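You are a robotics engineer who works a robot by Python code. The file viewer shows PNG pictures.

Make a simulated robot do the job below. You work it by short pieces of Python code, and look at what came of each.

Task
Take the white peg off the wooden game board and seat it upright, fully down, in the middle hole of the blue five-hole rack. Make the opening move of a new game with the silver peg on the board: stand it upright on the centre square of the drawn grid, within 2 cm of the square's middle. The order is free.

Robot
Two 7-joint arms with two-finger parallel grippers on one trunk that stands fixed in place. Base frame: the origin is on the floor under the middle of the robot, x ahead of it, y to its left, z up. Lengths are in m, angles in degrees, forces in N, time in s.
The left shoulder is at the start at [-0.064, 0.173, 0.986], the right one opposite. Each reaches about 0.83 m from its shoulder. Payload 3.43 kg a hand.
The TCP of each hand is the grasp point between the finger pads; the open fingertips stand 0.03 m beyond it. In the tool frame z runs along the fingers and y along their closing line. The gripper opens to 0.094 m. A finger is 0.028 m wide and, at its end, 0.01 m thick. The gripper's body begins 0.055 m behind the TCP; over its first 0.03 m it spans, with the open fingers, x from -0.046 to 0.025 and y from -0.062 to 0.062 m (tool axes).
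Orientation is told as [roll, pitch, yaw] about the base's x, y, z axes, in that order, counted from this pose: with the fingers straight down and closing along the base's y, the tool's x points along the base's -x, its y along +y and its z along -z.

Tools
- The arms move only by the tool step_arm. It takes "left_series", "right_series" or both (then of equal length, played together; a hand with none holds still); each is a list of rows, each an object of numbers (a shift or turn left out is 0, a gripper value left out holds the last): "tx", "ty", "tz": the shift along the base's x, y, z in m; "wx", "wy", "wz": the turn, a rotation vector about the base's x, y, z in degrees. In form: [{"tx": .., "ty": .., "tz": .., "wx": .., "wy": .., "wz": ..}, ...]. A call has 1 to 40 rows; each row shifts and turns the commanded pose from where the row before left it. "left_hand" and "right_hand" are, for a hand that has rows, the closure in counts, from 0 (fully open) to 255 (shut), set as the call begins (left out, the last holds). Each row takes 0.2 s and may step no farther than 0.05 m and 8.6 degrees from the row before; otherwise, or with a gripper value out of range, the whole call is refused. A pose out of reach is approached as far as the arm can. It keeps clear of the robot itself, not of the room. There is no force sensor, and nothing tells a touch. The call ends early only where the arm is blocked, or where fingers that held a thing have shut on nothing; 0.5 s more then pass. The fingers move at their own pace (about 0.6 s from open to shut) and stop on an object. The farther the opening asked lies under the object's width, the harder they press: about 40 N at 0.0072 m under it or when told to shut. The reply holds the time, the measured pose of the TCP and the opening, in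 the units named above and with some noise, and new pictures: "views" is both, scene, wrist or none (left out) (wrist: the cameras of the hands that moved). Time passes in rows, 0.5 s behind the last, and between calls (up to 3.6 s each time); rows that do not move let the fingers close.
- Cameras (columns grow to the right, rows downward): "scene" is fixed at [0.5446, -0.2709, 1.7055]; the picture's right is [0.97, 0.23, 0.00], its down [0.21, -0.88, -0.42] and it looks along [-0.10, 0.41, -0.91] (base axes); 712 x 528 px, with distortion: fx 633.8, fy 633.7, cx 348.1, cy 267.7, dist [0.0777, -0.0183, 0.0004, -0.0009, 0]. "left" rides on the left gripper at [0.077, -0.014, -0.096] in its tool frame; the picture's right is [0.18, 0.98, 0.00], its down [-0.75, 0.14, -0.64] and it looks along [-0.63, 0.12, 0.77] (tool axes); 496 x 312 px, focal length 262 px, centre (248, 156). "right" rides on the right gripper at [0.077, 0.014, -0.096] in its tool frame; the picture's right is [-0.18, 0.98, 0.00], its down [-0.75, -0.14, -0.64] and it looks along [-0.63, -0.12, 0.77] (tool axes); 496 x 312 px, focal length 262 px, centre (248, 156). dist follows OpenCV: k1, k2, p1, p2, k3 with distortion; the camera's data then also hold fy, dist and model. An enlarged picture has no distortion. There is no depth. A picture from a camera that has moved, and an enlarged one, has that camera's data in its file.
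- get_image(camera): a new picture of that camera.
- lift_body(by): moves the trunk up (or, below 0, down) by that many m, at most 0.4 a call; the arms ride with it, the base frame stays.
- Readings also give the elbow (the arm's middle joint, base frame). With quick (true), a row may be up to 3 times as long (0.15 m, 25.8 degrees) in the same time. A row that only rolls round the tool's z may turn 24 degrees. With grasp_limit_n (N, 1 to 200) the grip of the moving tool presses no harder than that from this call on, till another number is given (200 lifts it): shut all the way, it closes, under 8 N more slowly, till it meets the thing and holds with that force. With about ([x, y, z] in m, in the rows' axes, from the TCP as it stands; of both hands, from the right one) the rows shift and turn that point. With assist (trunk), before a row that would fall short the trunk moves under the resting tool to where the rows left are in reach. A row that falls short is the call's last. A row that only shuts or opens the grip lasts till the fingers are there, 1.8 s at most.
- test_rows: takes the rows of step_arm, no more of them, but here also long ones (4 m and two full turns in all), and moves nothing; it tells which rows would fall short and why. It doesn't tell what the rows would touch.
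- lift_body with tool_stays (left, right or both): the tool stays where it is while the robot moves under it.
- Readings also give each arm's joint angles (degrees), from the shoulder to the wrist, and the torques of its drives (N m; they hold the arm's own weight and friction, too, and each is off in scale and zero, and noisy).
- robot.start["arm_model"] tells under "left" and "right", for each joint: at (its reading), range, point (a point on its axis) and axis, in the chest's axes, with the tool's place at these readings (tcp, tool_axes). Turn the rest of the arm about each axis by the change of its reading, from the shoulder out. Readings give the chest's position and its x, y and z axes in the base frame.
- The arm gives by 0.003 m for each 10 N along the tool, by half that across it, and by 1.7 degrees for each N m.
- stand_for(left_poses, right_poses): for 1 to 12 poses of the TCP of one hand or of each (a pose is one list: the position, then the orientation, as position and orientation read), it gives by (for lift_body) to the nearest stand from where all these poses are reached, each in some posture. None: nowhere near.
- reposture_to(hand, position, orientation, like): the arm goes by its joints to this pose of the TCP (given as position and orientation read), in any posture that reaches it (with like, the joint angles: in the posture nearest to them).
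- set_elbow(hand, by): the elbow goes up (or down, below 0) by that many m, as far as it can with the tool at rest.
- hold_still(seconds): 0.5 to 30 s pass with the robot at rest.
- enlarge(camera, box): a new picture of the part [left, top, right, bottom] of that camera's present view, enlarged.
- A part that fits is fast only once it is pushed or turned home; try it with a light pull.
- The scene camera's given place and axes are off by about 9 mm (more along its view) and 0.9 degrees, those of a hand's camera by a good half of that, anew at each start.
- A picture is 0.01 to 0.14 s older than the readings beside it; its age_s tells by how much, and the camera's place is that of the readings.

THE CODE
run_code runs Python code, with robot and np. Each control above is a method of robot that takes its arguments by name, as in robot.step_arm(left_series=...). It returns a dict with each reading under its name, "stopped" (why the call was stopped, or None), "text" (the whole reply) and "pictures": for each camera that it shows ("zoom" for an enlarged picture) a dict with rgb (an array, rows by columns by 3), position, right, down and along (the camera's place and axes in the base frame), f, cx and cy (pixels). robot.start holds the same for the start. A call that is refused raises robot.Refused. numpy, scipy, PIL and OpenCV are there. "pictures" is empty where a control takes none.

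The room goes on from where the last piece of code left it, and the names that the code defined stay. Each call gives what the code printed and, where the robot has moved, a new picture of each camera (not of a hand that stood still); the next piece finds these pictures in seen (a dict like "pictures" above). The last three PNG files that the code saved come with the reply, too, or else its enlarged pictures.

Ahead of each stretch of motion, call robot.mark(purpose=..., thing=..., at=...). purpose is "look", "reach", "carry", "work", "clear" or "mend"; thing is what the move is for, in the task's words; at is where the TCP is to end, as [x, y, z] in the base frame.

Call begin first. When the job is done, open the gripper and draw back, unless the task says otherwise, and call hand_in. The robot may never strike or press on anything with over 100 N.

Request:
begin()

```text
The code runs in /workdir/runs/start0.
time_s: 0.0
left_position: [0.3275, 0.1566, 1.1745]
left_orientation: [0.0, 0.1, -0.1]
left_finger_gap: 0.094
left_joint angles: [-26.0, 9.2, 1.9, 67.4, -22.8, 103.6, 20.9]
left_joint torques: [-3.69, -6.06, 1.56, -4.19, 0.04, -0.06, 0.01]
left_elbow: [0.0598, 0.2429, 1.2776]
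right_position: [0.2854, -0.0842, 1.2017]
right_orientation: [0.0, 0.0, -0.1]
right_finger_gap: 0.0941
right_joint angles: [-38.6, 9.5, 3.2, 68.0, -22.5, 107.9, 34.3]
right_joint torques: [-2.95, -8.11, 2.67, -4.32, -0.07, 0.1, 0.04]
right_elbow: [0.0528, -0.2274, 1.2849]
trunk travel left (down, up): [-0.264, 0.071]
chest position: [-0.0929, 0.0008, 0.9902]
chest axes: [[0.9879, -0.0004, -0.1548], [0.0004, 1.0, 0.0], [0.1548, -0.0001, 0.9879]]
at 0 s; pictures: scene, right, left
```

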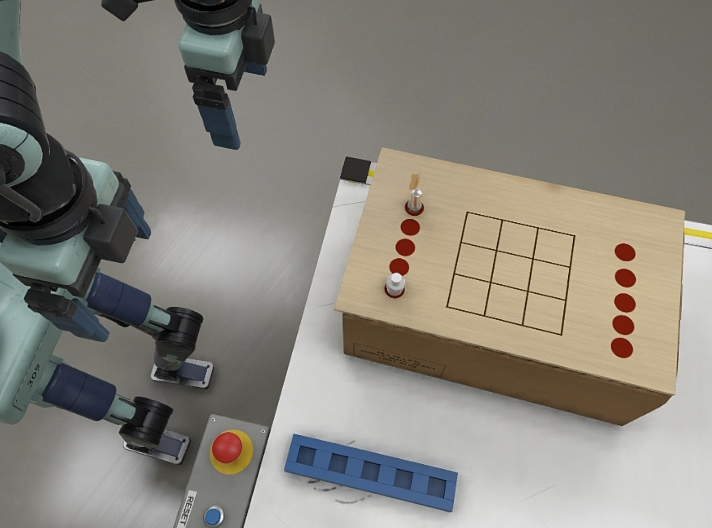

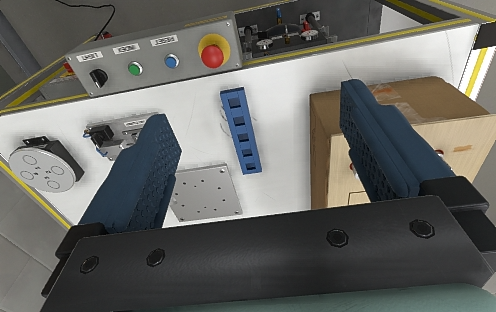

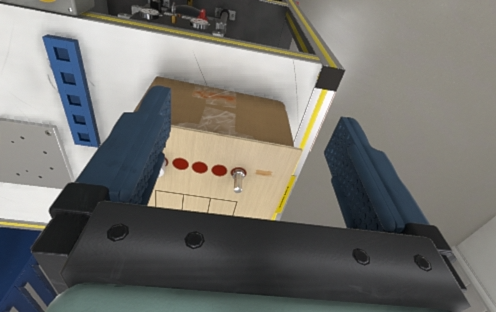

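```python
from PIL import Image
import json
S=robot.start
print({k:v for k,v in S.items() if k not in('pictures','text')})
for k,p in S['pictures'].items(): print(k,{a:b for a,b in p.items() if a!='rgb'})
z1=robot.enlarge(camera='scene',box=[360,160,460,310])['pictures']['zoom']
z2=robot.enlarge(camera='scene',box=[275,410,475,528])['pictures']['zoom']
z3=robot.enlarge(camera='left',box=[140,120,300,220])['pictures']['zoom']
for z in (z1,z2,z3): print(z['rgb'].shape,{a:b for a,b in z.items() if a!='rgb'})
```

```text
{'stopped': None, 'time_s': 0.0, 'left_position': [0.3275, 0.1566, 1.1745], 'left_orientation': [0.0, 0.1, -0.1], 'left_finger_gap': 0.094, 'left_joint angles': [-26.0, 9.2, 1.9, 67.4, -22.8, 103.6, 20.9], 'left_joint torques': [-3.69, -6.06, 1.56, -4.19, 0.04, -0.06, 0.01], 'left_elbow': [0.0598, 0.2429, 1.2776], 'right_position': [0.2854, -0.0842, 1.2017], 'right_orientation': [0.0, 0.0, -0.1], 'right_finger_gap': 0.0941, 'right_joint angles': [-38.6, 9.5, 3.2, 68.0, -22.5, 107.9, 34.3], 'right_joint torques': [-2.95, -8.11, 2.67, -4.32, -0.07, 0.1, 0.04], 'right_elbow': [0.0528, -0.2274, 1.2849], 'trunk travel left (down, up)': [-0.264, 0.071], 'chest position': [-0.0929, 0.0008, 0.9902], 'chest axes': [[0.9879, -0.0004, -0.1548], [0.0004, 1.0, 0.0], [0.1548, -0.0001, 0.9879]], 'arm_model': {'left': {'at': [-26.0, 9.17, 1.9, 67.44, -22.8, 103.62, 20.87], 'range': [[-129.0, 129.0], [-84.0, 118.0], [-147.0, 147.0], [2.0, 147.0], [-164.0, 164.0], [-115.0, 115.0], [-172.0, 172.0]], 'point': [[0.03, 0.1192, -0.1485], [0.03, 0.1734, 0.0], [0.0439, 0.1998, 0.092], [0.1071, 0.2441, 0.307], [0.1819, 0.2266, 0.3736], [0.356, 0.1564, 0.4492], [0.3669, 0.1564, 0.38]], 'axis': [[0.0, 0.3429, 0.9394], [0.4384, 0.8443, -0.3082], [-0.1433, -0.2729, -0.9513], [0.4677, 0.8285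, -0.3081], [-0.8605, 0.3469, -0.3732], [0.3527, 0.9341, 0.0551], [-0.1547, 0.0002, 0.988]], 'slides': [False, False, False, False, False, False, False], 'tcp': [0.3878, 0.1564, 0.2466], 'tool_axes': [[-0.988, 0.0008, -0.1547], [0.0008, 1.0, 0.0], [0.1547, -0.0002, -0.988]]}, 'right': {'at': [-38.64, 9.54, 3.21, 68.03, -22.5, 107.87, 34.32], 'range': [[-129.0, 129.0], [-84.0, 118.0], [-147.0, 147.0], [2.0, 147.0], [-164.0, 164.0], [-115.0, 115.0], [-172.0, 172.0]], 'point': [[0.03, -0.1192, -0.1485], [0.03, -0.1734, 0.0], [0.0425, -0.1967, 0.093], [0.0978, -0.2272, 0.3126], [0.1617, -0.193, 0.3838], [0.3093, -0.0845, 0.4699], [0.3201, -0.0844, 0.4007]], 'axis': [[0.0, 0.3429, -0.9394], [-0.6245, 0.7337, 0.2678], [0.1294, -0.241, 0.9619], [-0.6667, 0.6969, 0.2643], [0.7292, 0.5363, 0.4251], [-0.5568, 0.8261, -0.0872], [0.1549, 0.0002, -0.9879]], 'slides': [False, False, False, False, False, False, False], 'tcp': [0.3411, -0.0844, 0.2673], 'tool_axes': [[-0.9879, 0.0004, -0.1549], [0.0004, 1.0, 0.0002], [0.1549, 0.0002, -0.9879]]}}}
scene {'position': array([ 0.5446, -0.2709,  1.7055]), 'right': array([0.9737, 0.2279, 0.    ]), 'down': array([ 0.2066, -0.8828, -0.4219]), 'along': array([-0.0961,  0.4108, -0.9066]), 'f': 633.8, 'cx': 348.1, 'cy': 267.7, 'fy': 633.7, 'dist': array([ 0.0777, -0.0183,  0.0004, -0.0009,  0.    ]), 'model': 'radial', 'age_s': 0.12}
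right {'position': array([ 0.2085, -0.0703,  1.2978]), 'right': array([0.184 , 0.983 , 0.0011]), 'down': array([ 0.7528, -0.1417,  0.6428]), 'along': array([ 0.632 , -0.1175, -0.7661]), 'f': 262.4, 'cx': 248.0, 'cy': 156.0, 'age_s': 0.112}
left {'position': array([0.251 , 0.1422, 1.2714]), 'right': array([-1.832e-01,  9.831e-01,  2.000e-04]), 'down': array([0.7544, 0.1404, 0.6412]), 'along': array([ 0.6304,  0.1176, -0.7674]), 'f': 262.4, 'cx': 248.0, 'cy': 156.0, 'age_s': 0.112}
(526, 712, 3) {'position': array([ 0.5446, -0.2709,  1.7055]), 'right': array([0.9737, 0.2279, 0.    ]), 'down': array([ 0.2066, -0.8828, -0.4219]), 'along': array([-0.0961,  0.4108, -0.9066]), 'f': 2225.5, 'cx': 138.9, 'cy': 377.5, 'age_s': 0.12}
(526, 712, 3) {'position': array([ 0.5446, -0.2709,  1.7055]), 'right': array([0.9737, 0.2279, 0.    ]), 'down': array([ 0.2066, -0.8828, -0.4219]), 'along': array([-0.0961,  0.4108, -0.9066]), 'f': 2270.1, 'cx': 260.2, 'cy': -426.9, 'age_s': 0.12}
(312, 496, 3) {'position': array([0.251 , 0.1422, 1.2714]), 'right': array([-1.832e-01,  9.831e-01,  2.000e-04]), 'down': array([0.7544, 0.1404, 0.6412]), 'along': array([ 0.6304,  0.1176, -0.7674]), 'f': 813.3, 'cx': 334.8, 'cy': 112.6, 'age_s': 0.112}
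at 0 s; pictures: 002_zoom.png, 003_zoom.png, 004_zoom.png
```

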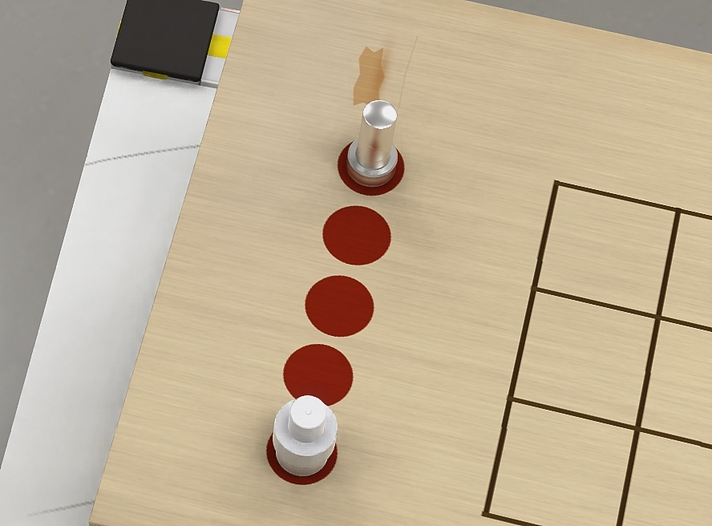

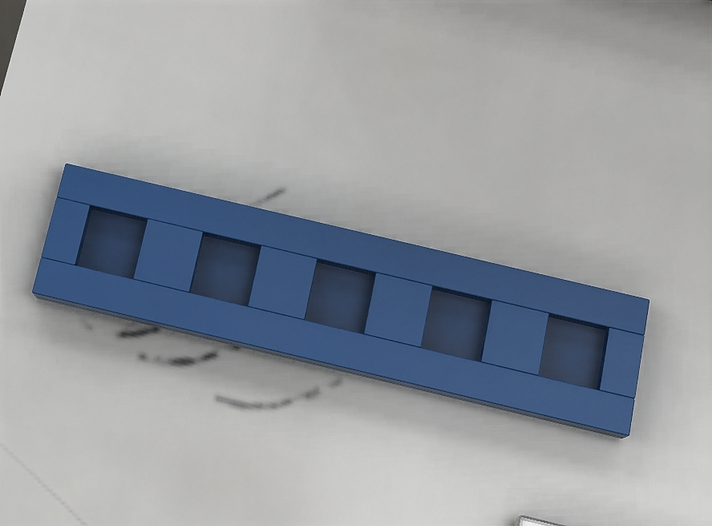

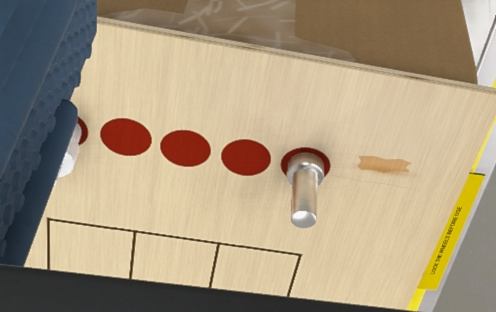

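```python
def zoom(cam,box,name=None):
    z=robot.enlarge(camera=cam,box=box)['pictures']['zoom']
    return z
z4=zoom('scene',[335,240,455,330])
z5=zoom('left',[0,25,180,160])
z6=zoom('right',[170,80,320,185])
for z in (z4,z5,z6): print(z['rgb'].shape,{a:b for a,b in z.items() if a!='rgb'})
def up(z,name,s=2):
    im=Image.fromarray(z['rgb']); im.resize((im.width*s,im.height*s),Image.LANCZOS).save(name)
up(z4,'a.png');up(z5,'b.png');up(z6,'c.png')
```

```text
(526, 712, 3) {'position': array([ 0.5446, -0.2709,  1.7055]), 'right': array([0.9737, 0.2279, 0.    ]), 'down': array([ 0.2066, -0.8828, -0.4219]), 'along': array([-0.0961,  0.4108, -0.9066]), 'f': 3703.1, 'cx': 82.2, 'cy': 161.9, 'age_s': 0.12}
(312, 496, 3) {'position': array([0.251 , 0.1422, 1.2714]), 'right': array([-1.832e-01,  9.831e-01,  2.000e-04]), 'down': array([0.7544, 0.1404, 0.6412]), 'along': array([ 0.6304,  0.1176, -0.7674]), 'f': 606.3, 'cx': 573.2, 'cy': 302.8, 'age_s': 0.112}
(312, 496, 3) {'position': array([ 0.2085, -0.0703,  1.2978]), 'right': array([0.184 , 0.983 , 0.0011]), 'down': array([ 0.7528, -0.1417,  0.6428]), 'along': array([ 0.632 , -0.1175, -0.7661]), 'f': 779.6, 'cx': 256.9, 'cy': 225.8, 'age_s': 0.112}
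at 0 s; pictures: a.png, b.png, c.png
```

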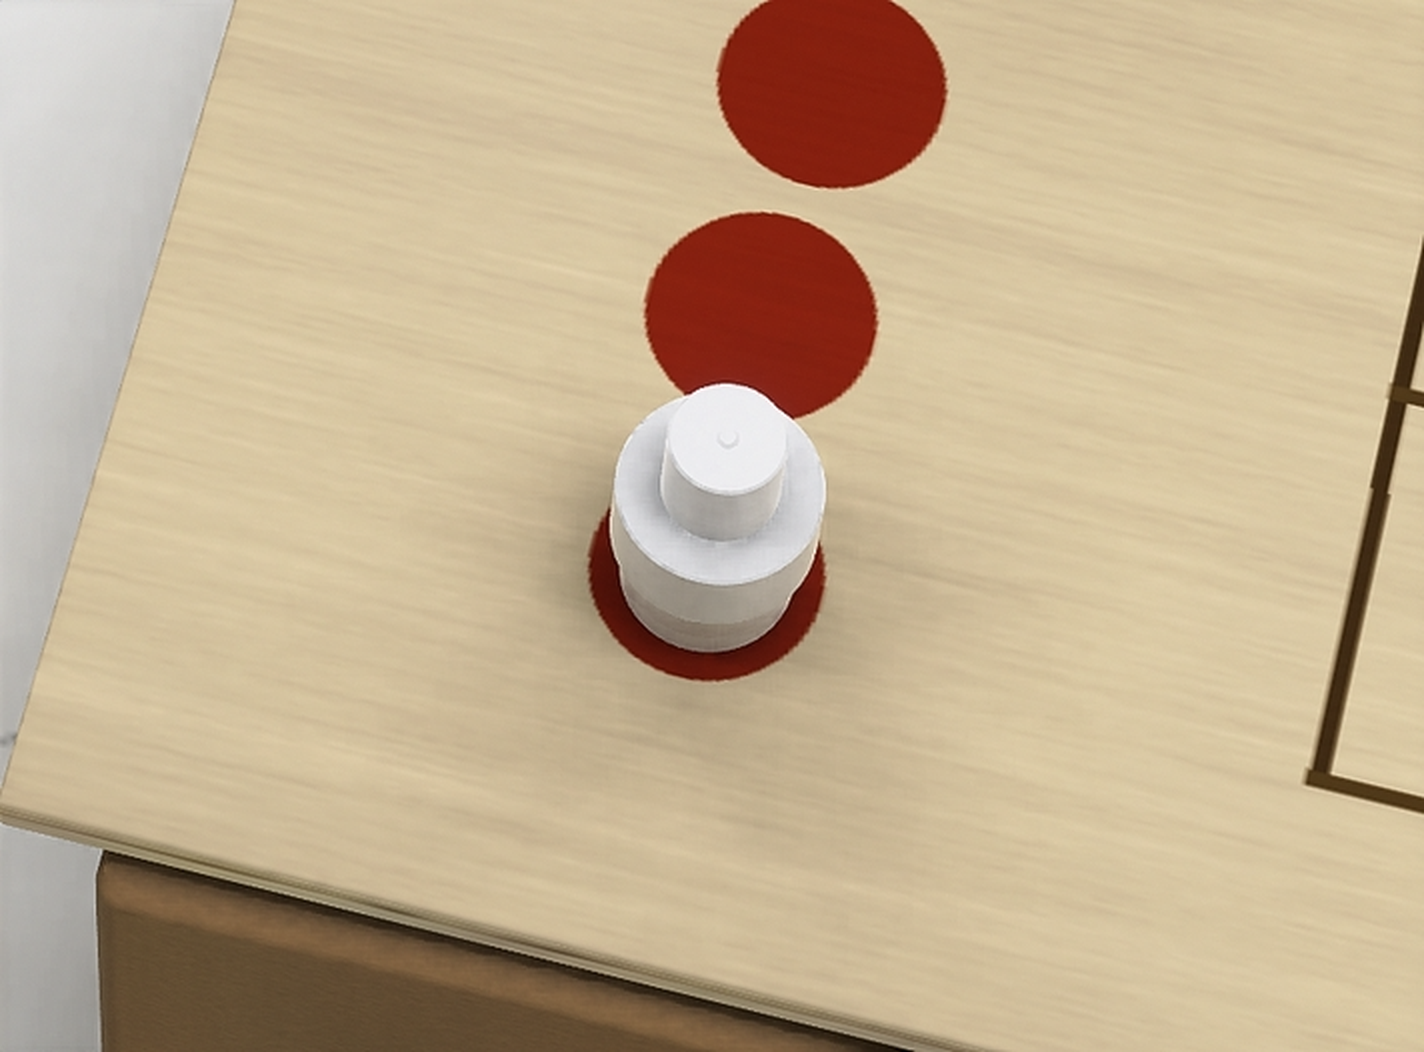

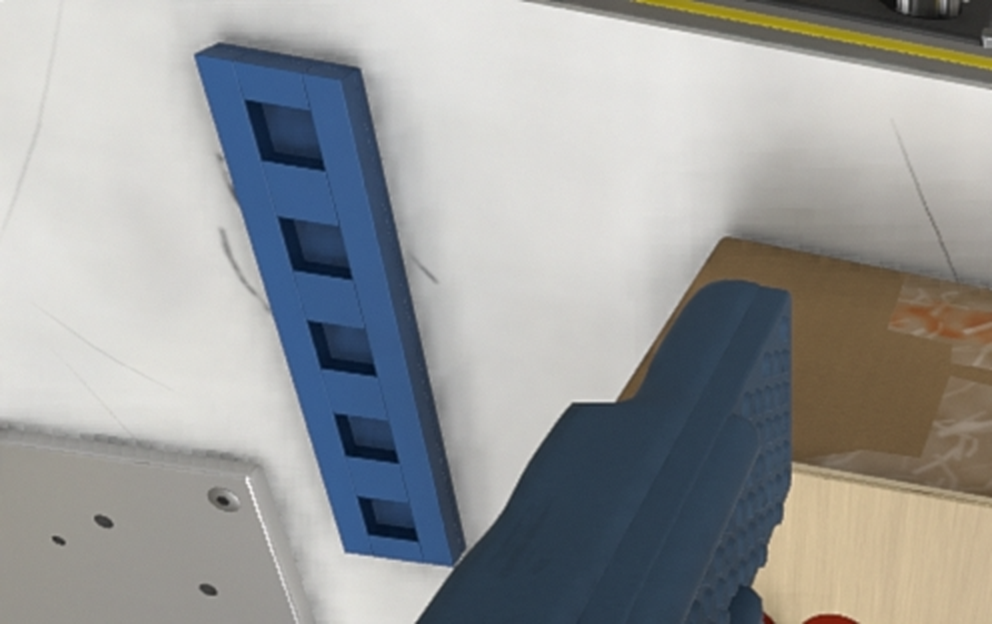

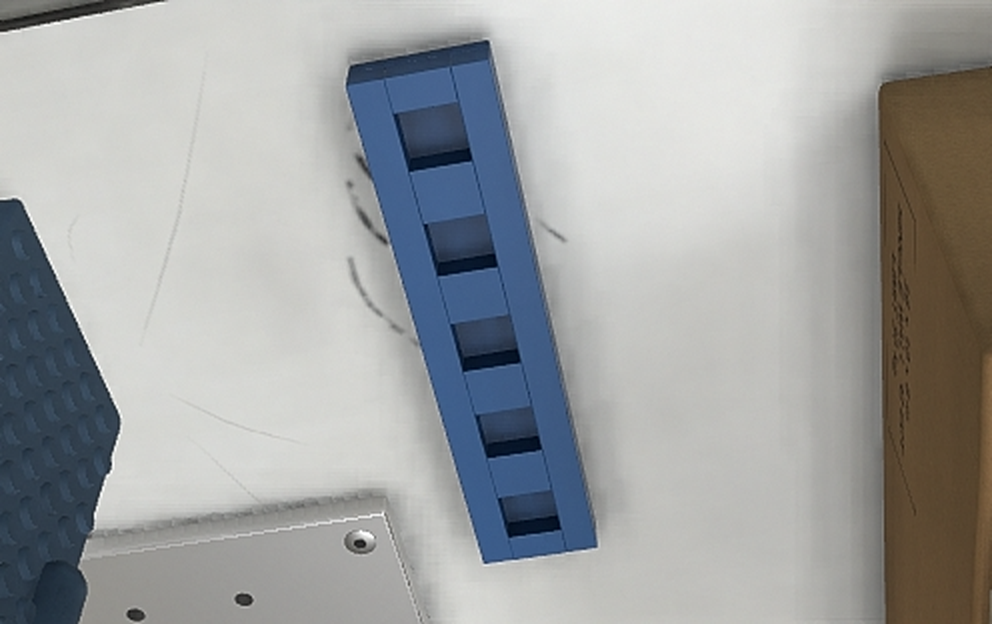

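```python
from scipy.spatial.transform import Rotation as Rot
from scipy.optimize import least_squares
def ray(p,u,v):
    d=p['along']+p['right']*(u-p['cx'])/p['f']+p['down']*(v-p['cy'])/p['f']
    return np.array(p['position']),d/np.linalg.norm(d)
def tri(obs):
    A=np.zeros((3,3));b=np.zeros(3)
    R=[ray(*o) for o in obs]
    for o,d in R:
        M=np.eye(3)-np.outer(d,d);A+=M;b+=M@o
    X=np.linalg.solve(A,b)
    return X,[round(1000*np.linalg.norm(np.cross(X-o,d)),1) for o,d in R]
def onz(p,u,v,z):
    o,d=ray(p,u,v);return o+d*(z-o[2])/d[2]
def proj(p,X):
    d=np.array(X)-p['position'];z=d@p['along']
    return np.stack([p['cx']+p['f']*(d@p['right'])/z,p['cy']+p['f']*(d@p['down'])/z],-1)
h=lambda z,u,v:(z,u/2,v/2)
P={
'rNL':[(z2,66,164),h(z5,342,80),h(z6,490,60)],
'rNR':[(z2,33,292),h(z5,195,55),h(z6,346,85)],
'rFL':[(z2,650,299),h(z5,452,565),h(z6,595,547)],
'rFR':[(z2,629,434),h(z5,345,551),h(z6,484,562)],
'hNL':[(z2,317,258),h(z5,368,329),h(z6,511,315)],
'hNR':[(z2,305,318),h(z5,307,321),h(z6,451,324)],
'hFL':[(z2,376,272),h(z5,378,376),h(z6,521,362)],
'hFR':[(z2,364,333),h(z5,321,369),h(z6,463,371)],
'd2':[(z1,356.5,235),(z3,245.5,157)],
'd3':[(z1,339,305.5),(z3,185,148)],
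'd4':[(z1,318,374),(z3,125.5,136.5)],
'g0':[(z1,556,182),(z3,300,255)],
'g1':[(z1,535,289),(z3,218,243)],
'g2':[(z1,511,399),(z3,135,231)],
'g3':[(z1,485,514),(z3,49,219)],
'stop':[(z1,379.5,114),(z3,304,218)],
}
np.set_printoptions(precision=4,suppress=True)
for k,o in P.items(): print(k,*tri(o))
z7=zoom('scene',[375,170,455,230])
z8=zoom('right',[300,70,496,215])
z9=zoom('scene',[430,195,600,345])
up(z7,'a.png');up(z8,'b.png');up(z9,'c.png')
```

```text
rNL [ 0.4377 -0.1237  0.8089] [np.float64(6.1), np.float64(2.8), np.float64(3.5)]
rNR [ 0.438  -0.1735  0.8091] [np.float64(5.5), np.float64(2.7), np.float64(3.0)]
rFL [ 0.665  -0.1226  0.8115] [np.float64(5.1), np.float64(2.2), np.float64(3.5)]
rFR [ 0.6654 -0.1714  0.8111] [np.float64(5.5), np.float64(2.2), np.float64(3.7)]
hNL [ 0.5403 -0.1358  0.8107] [np.float64(6.4), np.float64(3.1), np.float64(3.6)]
hNR [ 0.5404 -0.1589  0.8114] [np.float64(5.8), np.float64(2.8), np.float64(3.1)]
hFL [ 0.5629 -0.1361  0.8109] [np.float64(5.9), np.float64(2.7), np.float64(3.5)]
hFR [ 0.5632 -0.1589  0.8111] [np.float64(5.8), np.float64(2.8), np.float64(3.2)]
d2 [0.5348 0.1455 0.9665] [np.float64(4.9), np.float64(4.9)]
d3 [0.5344 0.1148 0.9662] [np.float64(5.0), np.float64(5.0)]
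d4 [0.5324 0.0852 0.9659] [np.float64(4.9), np.float64(4.9)]
g0 [0.6042 0.1848 0.9675] [np.float64(4.5), np.float64(4.5)]
g1 [0.6039 0.1381 0.9661] [np.float64(4.6), np.float64(4.6)]
g2 [0.6028 0.0917 0.9655] [np.float64(4.8), np.float64(4.8)]
g3 [0.6014 0.045  0.9654] [np.float64(5.1), np.float64(5.1)]
stop [0.5337 0.1765 1.0042] [np.float64(4.8), np.float64(4.8)]
at 0 s; pictures: a.png, b.png, c.png
```

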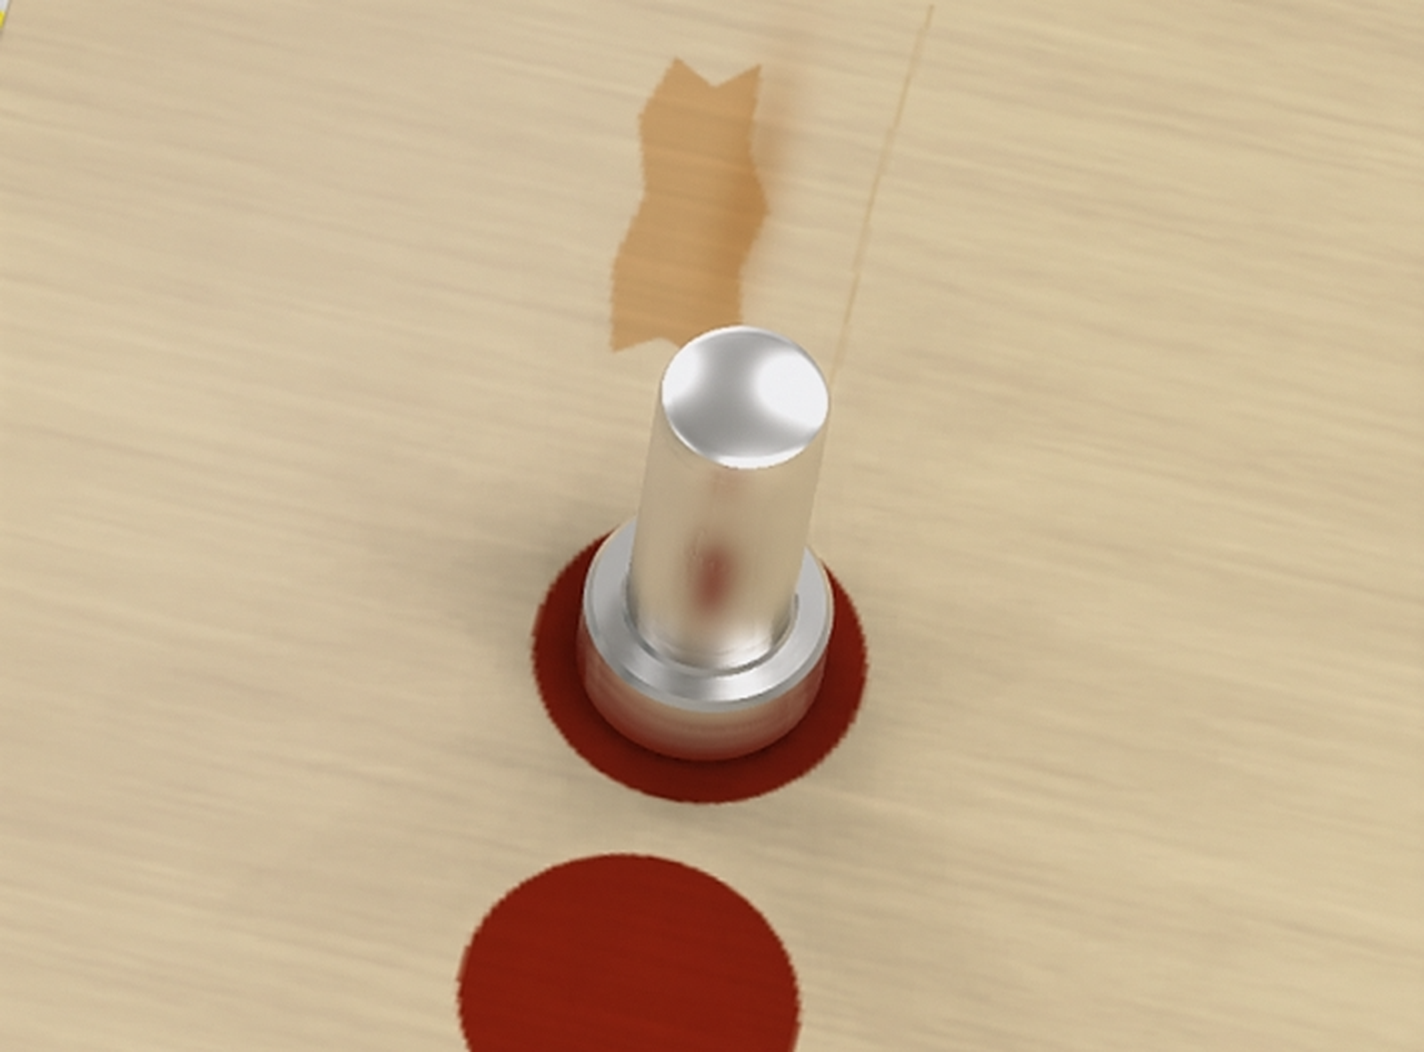

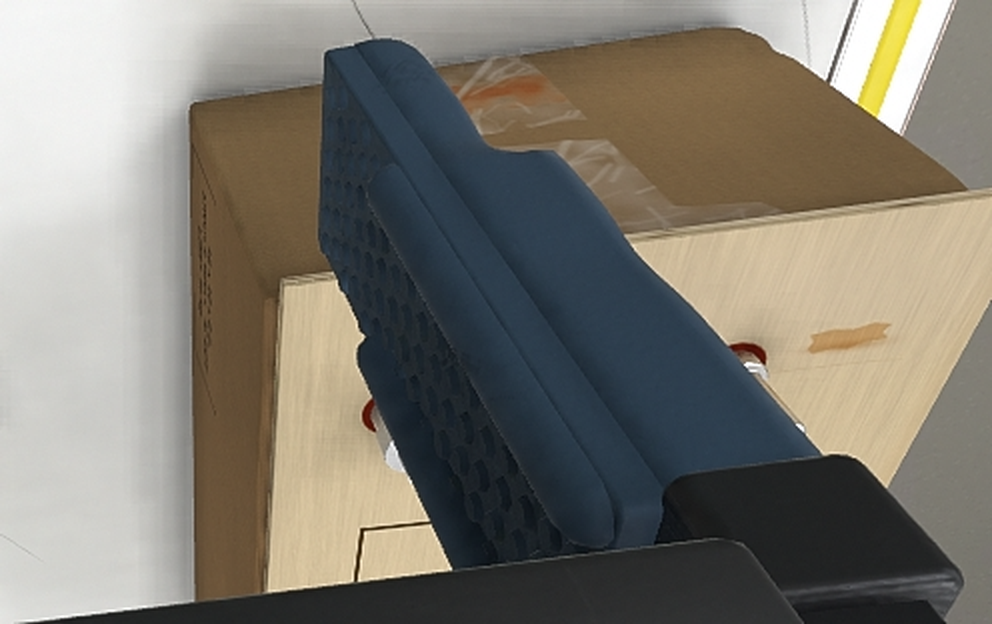

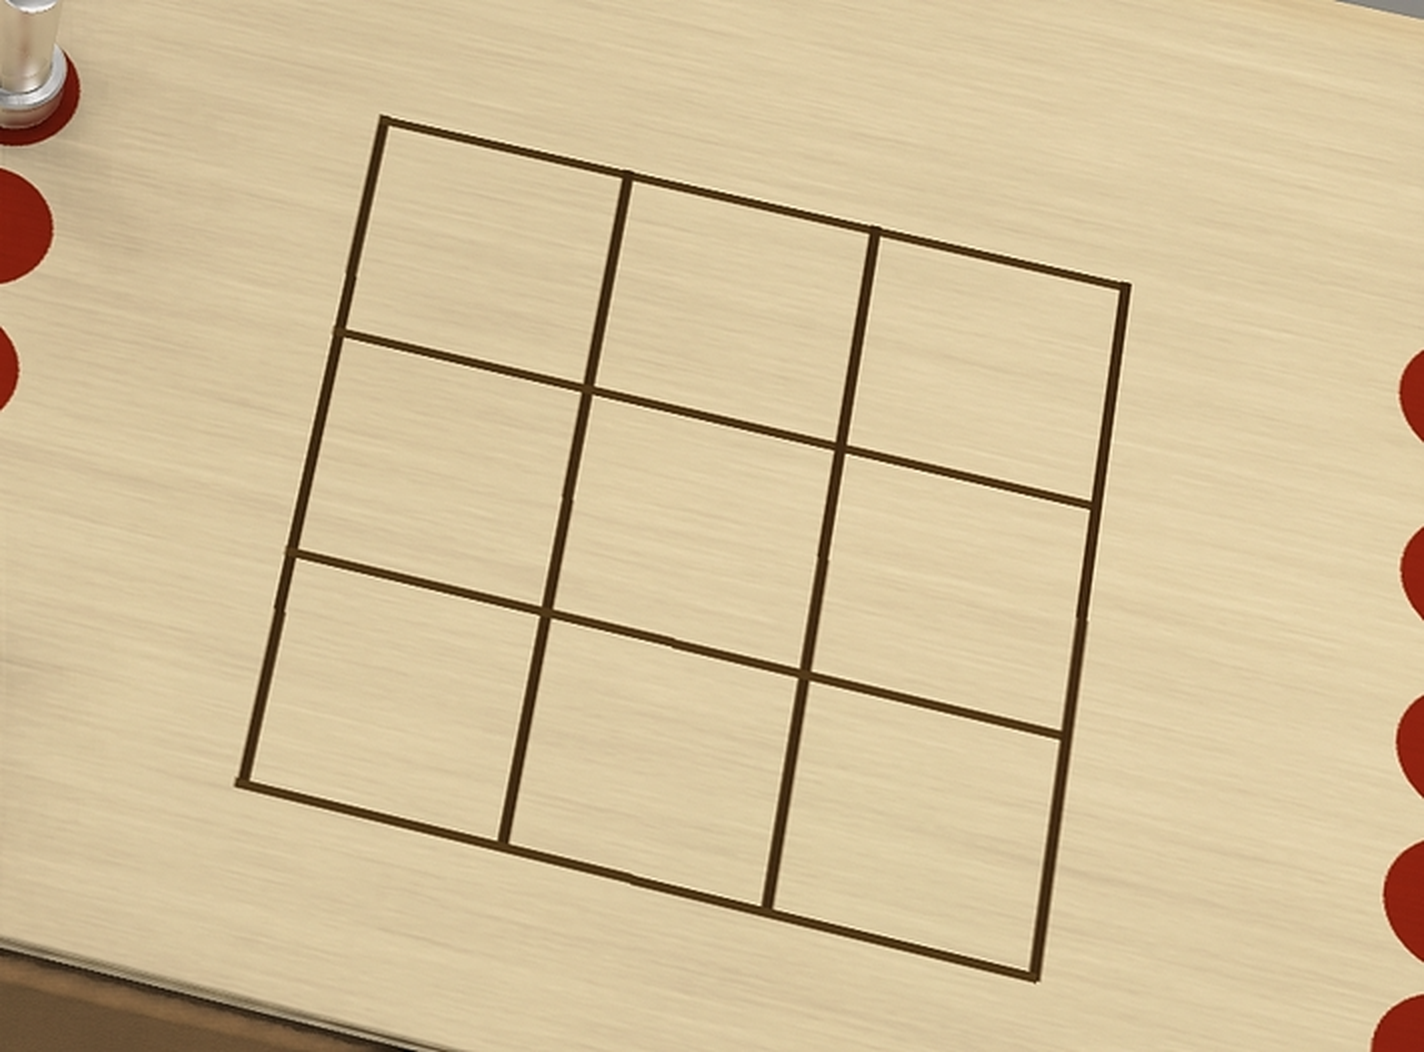

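```python
C=np.mean([onz(*h(z9,*q),0.966) for q in [(589,389),(841,448),(805,675),(548,612)]],0);print(C, onz(*h(z4,707,572),0.966),onz(*h(z7,700,657),0.966))
for pit in (0,-10,-20,-30,-40):
    for nm,kw in dict(white=dict(right_poses=[[0.532,0.055,1.015,0,pit,0],[0.532,0.055,1.08,0,pit,0],[0.552,-0.147,0.845,0,pit,0]]),silver=dict(left_poses=[[0.534,0.176,1.01,0,pit,0],[0.673,0.113,1.01,0,pit,0],[0.673,0.113,1.06,0,pit,0]])).items():
        r=robot.stand_for(**kw);print(pit,nm,r['text'])
za=zoom('scene',[160,30,300,160]);zb=zoom('scene',[10,170,180,350])
up(za,'a.png');up(zb,'b.png')
```

```text
[0.6712 0.1081 0.966 ] [0.5303 0.0487 0.966 ] [0.5325 0.1714 0.966 ]
0 white by: None
0 silver by: None
-10 white by: None
-10 silver by: None
-20 white by: None
-20 silver by: None
-30 white by: None
-30 silver by: None
-40 white by: 0.0
-40 silver by: None
at 0 s; pictures: scene, a.png, b.png
```

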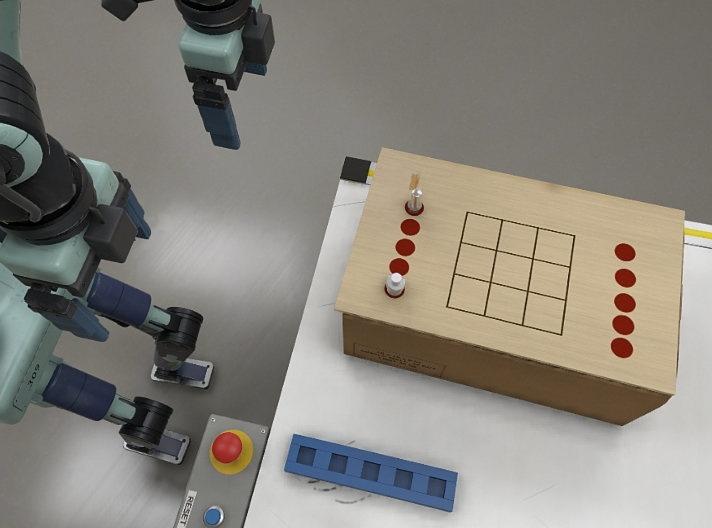

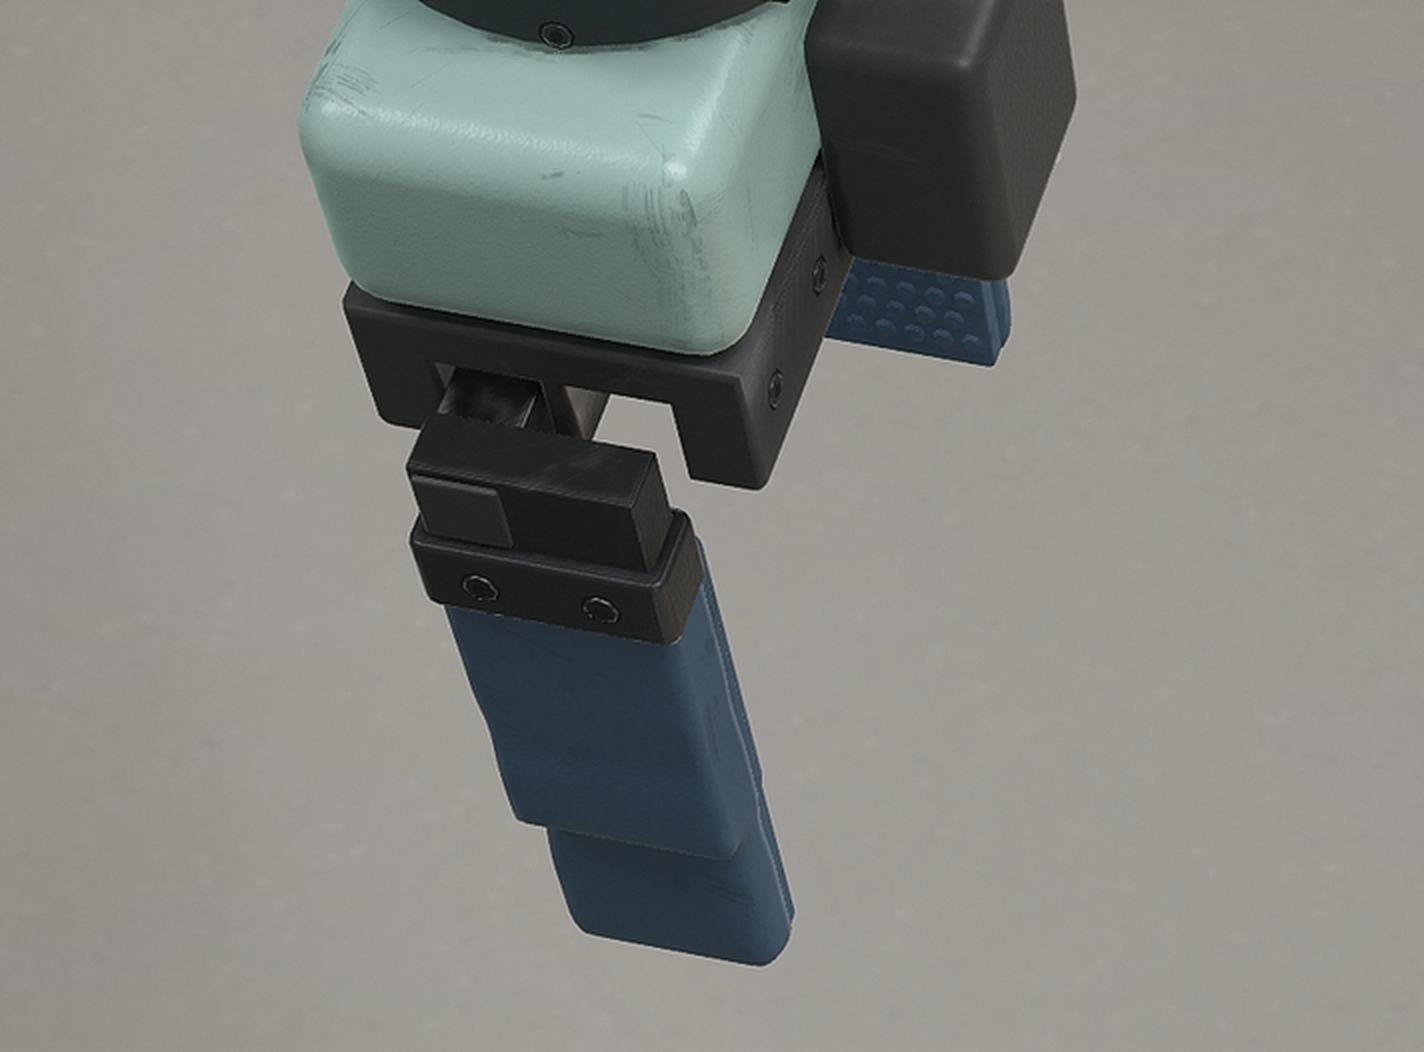

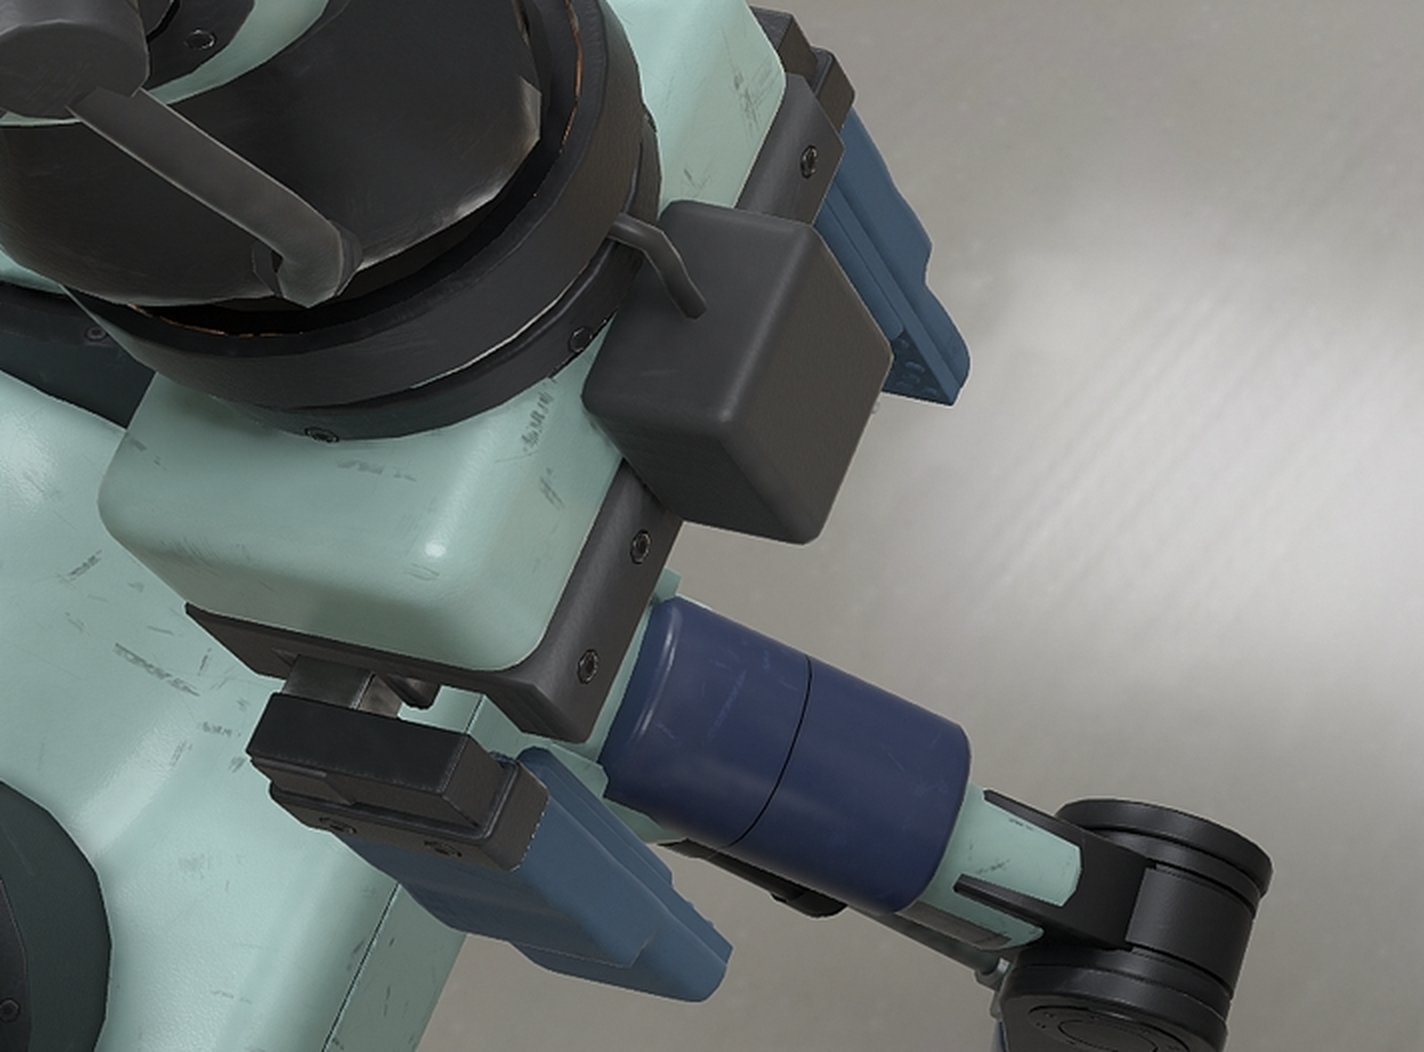

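```python
R0=np.diag([-1.,1,-1])
def Rt(rpy): return Rot.from_euler('xyz',rpy,degrees=True).as_matrix()@R0
def tcp_for(G,rpy,off): return np.array(G)-Rt(rpy)@np.array(off)
def sf(hand,G,rpy,off=(0.005,0,0.022)):
    p=tcp_for(G,rpy,off)
    return robot.stand_for(**{hand+'_poses':[list(map(float,p))+list(map(float,rpy))]})['text']
for pit in (0,-10,-15,-20,-25,-30):
    print(pit,'R white',sf('right',[0.532,0.055,0.99],[0,pit,21]),'lift',sf('right',[0.532,0.055,1.02],[0,pit,21]),'R rack',sf('right',[0.552,-0.147,0.825],[0,pit,0]),'| L white',sf('left',[0.532,0.055,1.02],[0,pit,-11]),'L rack',sf('left',[0.552,-0.147,0.825],[0,pit,-27]))
for pit in (-35,-40,-45,-50,-55):
    print(pit,'L grid',sf('left',[0.672,0.111,0.995],[0,pit,-5]),sf('left',[0.672,0.111,1.015],[0,pit,-5]))
```

```text
0 R white by: None lift by: None R rack by: None | L white by: None L rack by: None
-10 R white by: None lift by: None R rack by: 0.0 | L white by: None L rack by: None
-15 R white by: None lift by: None R rack by: 0.0 | L white by: None L rack by: None
-20 R white by: None lift by: None R rack by: 0.0 | L white by: 0.0 L rack by: None
-25 R white by: 0.0 lift by: None R rack by: 0.0 | L white by: 0.0 L rack by: None
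-30 R white by: 0.0 lift by: 0.0 R rack by: 0.0 | L white by: 0.0 L rack by: 0.0
-35 L grid by: None by: None
-40 L grid by: None by: None
-45 L grid by: None by: None
-50 L grid by: 0.0 by: None
-55 L grid by: 0.0 by: 0.0
at 0 s; pictures: scene
```

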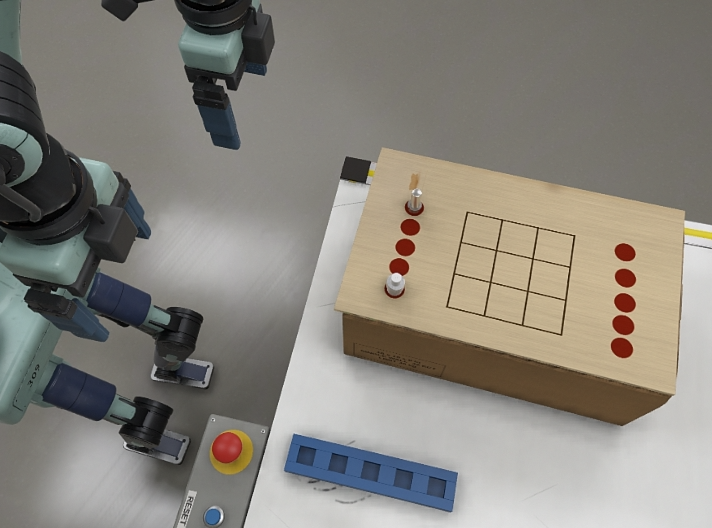

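```python
AM=S['arm_model']
def fk(hand,q,st,full=False):
    m=AM[hand];R=np.eye(3);t=np.zeros(3);pts=[]
    for i in range(7):
        a=np.array(m['axis'][i]);a/=np.linalg.norm(a);p=np.array(m['point'][i])
        pts.append(R@p+t)
        Ri=Rot.from_rotvec(a*np.radians(q[i]-m['at'][i])).as_matrix()
        t=R@(p-Ri@p)+t;R=R@Ri
    Cx=np.array(st['chest axes']).T;c=np.array(st['chest position'])
    P_=Cx@(R@np.array(m['tcp'])+t)+c;RR=Cx@R@np.array(m['tool_axes']).T
    return (P_,RR,[Cx@p+c for p in pts]) if full else (P_,RR)
for e in (2,5,10,15,20,25,30,35,40):
    q=list(AM['left']['at']);q[3]=e
    _,_,pts=fk('left',q,S,True);print(e,np.linalg.norm(pts[5]-pts[1]).round(4),end='; ')
print()
def pose(st,hand): return np.array(st[hand+'_position']),Rt(st[hand+'_orientation'])
def rows_between(p0,Ra,p1,Rb,n):
    w=Rot.from_matrix(Rb@Ra.T).as_rotvec(degrees=True)/n;d=(np.array(p1)-p0)/n
    return [dict(tx=float(d[0]),ty=float(d[1]),tz=float(d[2]),wx=float(w[0]),wy=float(w[1]),wz=float(w[2])) for _ in range(n)]
def test(hand,st,wps):
    p,R=pose(st,hand);rows=[]
    for q,rpy in wps:
        rows+=rows_between(p,R,q,Rt(rpy),1);p,R=np.array(q),Rt(rpy)
    return robot.test_rows(**{hand+'_series':rows})['text']
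off=(0.005,0,0.022)
for pit in (-20,-25,-30):
    a=[0,pit,21];b=[0,pit,0]
    print(pit,test('right',S,[(tcp_for([0.50,0.043,1.04],a,off),a),(tcp_for([0.532,0.055,0.99],a,off),a),(tcp_for([0.532,0.055,1.01],a,off),a),(tcp_for([0.552,-0.147,1.01],b,off),b),(tcp_for([0.552,-0.147,0.825],b,off),b)]))
for pit in (-40,-45,-48,-50,-55):
    a=[0,pit,0];b=[0,pit,-5]
    print(pit,test('left',S,[(tcp_for([0.50,0.176,1.04],a,off),a),(tcp_for([0.534,0.176,0.99],a,off),a),(tcp_for([0.534,0.176,1.01],a,off),a),(tcp_for([0.668,0.111,1.005],b,off),b),(tcp_for([0.672,0.111,0.99],b,off),b)]))
```

```text
2 0.6212; 5 0.6225; 10 0.6238; 15 0.624; 20 0.6229; 25 0.6207; 30 0.6173; 35 0.6127; 40 0.607; 
-20 every row is in reach
-25 every row is in reach
-30 every row is in reach
-40 every row is in reach
-45 every row is in reach
-48 every row is in reach
-50 every row is in reach
-55 every row is in reach
at 0 s; pictures: scene
```

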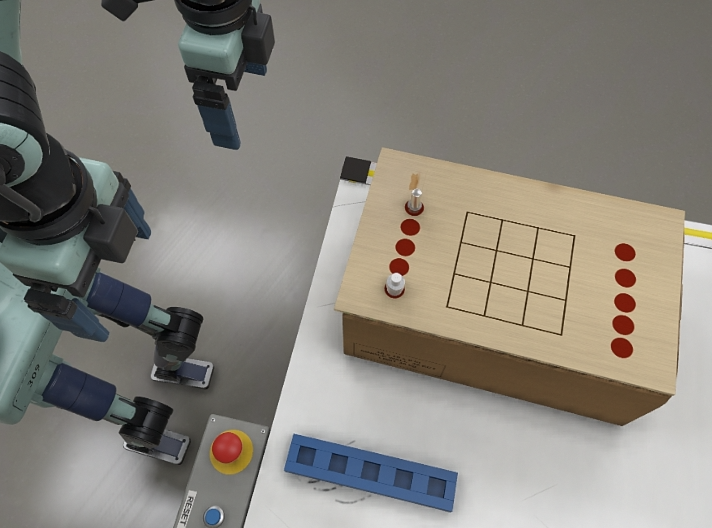

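```python
for pit in (0,-5,-10,-15):
    a=[0,pit,21];b=[0,pit,0]
    print(pit,test('right',S,[(tcp_for([0.50,0.043,1.04],a,off),a),(tcp_for([0.532,0.055,0.99],a,off),a),(tcp_for([0.532,0.055,1.01],a,off),a),(tcp_for([0.552,-0.147,1.01],b,off),b),(tcp_for([0.552,-0.147,0.825],b,off),b)]))
for pit in (-20,-30,-35):
    a=[0,pit,0];b=[0,pit,-5]
    print(pit,test('left',S,[(tcp_for([0.50,0.176,1.04],a,off),a),(tcp_for([0.534,0.176,0.99],a,off),a),(tcp_for([0.534,0.176,1.01],a,off),a),(tcp_for([0.668,0.111,1.005],b,off),b),(tcp_for([0.672,0.111,0.99],b,off),b)]))
zl=zoom('left',[100,60,420,260]);zr=zoom('right',[100,60,420,260])
up(zl,'a.png',3);up(zr,'b.png',3)
```

```text
0 right hand would fall short: row 1, 2, 3, 4, 5 (row 1: the arm is stretched; short by 0.086 m and 7.0 degrees; another posture of the arm reaches the last pose; with assist the robot looks for a place from which the rows are in reach)
-5 right hand would fall short: row 1, 2, 3, 4, 5 (row 1: the arm is stretched; short by 0.058 m and 5.0 degrees; another posture of the arm reaches the last pose; with assist the robot looks for a place from which the rows are in reach)
-10 right hand would fall short: row 1, 2, 3, 4 (row 1: the arm is stretched; short by 0.023 m and 2.0 degrees; another posture of the arm reaches the last pose; with assist the robot looks for a place from which the rows are in reach)
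-15 right hand would fall short: row 3 (row 3: the arm is stretched; short by 0.02 m and 0.0 degrees; another posture of the arm reaches the last pose; with assist the robot looks for a place from which the rows are in reach)
-20 left hand would fall short: row 4, 5 (row 4: the arm is stretched; short by 0.092 m and 3.0 degrees; no clear posture reaches the last pose from here; with assist the robot looks for a place from which the rows are in reach)
-30 left hand would fall short: row 4, 5 (row 4: the arm is stretched; short by 0.044 m and 1.0 degrees; the last pose is in reach with the trunk moved by 0.05 m; with assist the robot looks for a place from which the rows are in reach)
-35 left hand would fall short: row 4, 5 (row 4: the arm is stretched; short by 0.022 m and 1.0 degrees; the last pose is in reach with the trunk moved by 0.05 m; with assist the robot looks for a place from which the rows are in reach)
at 0 s; pictures: scene, a.png, b.png
```

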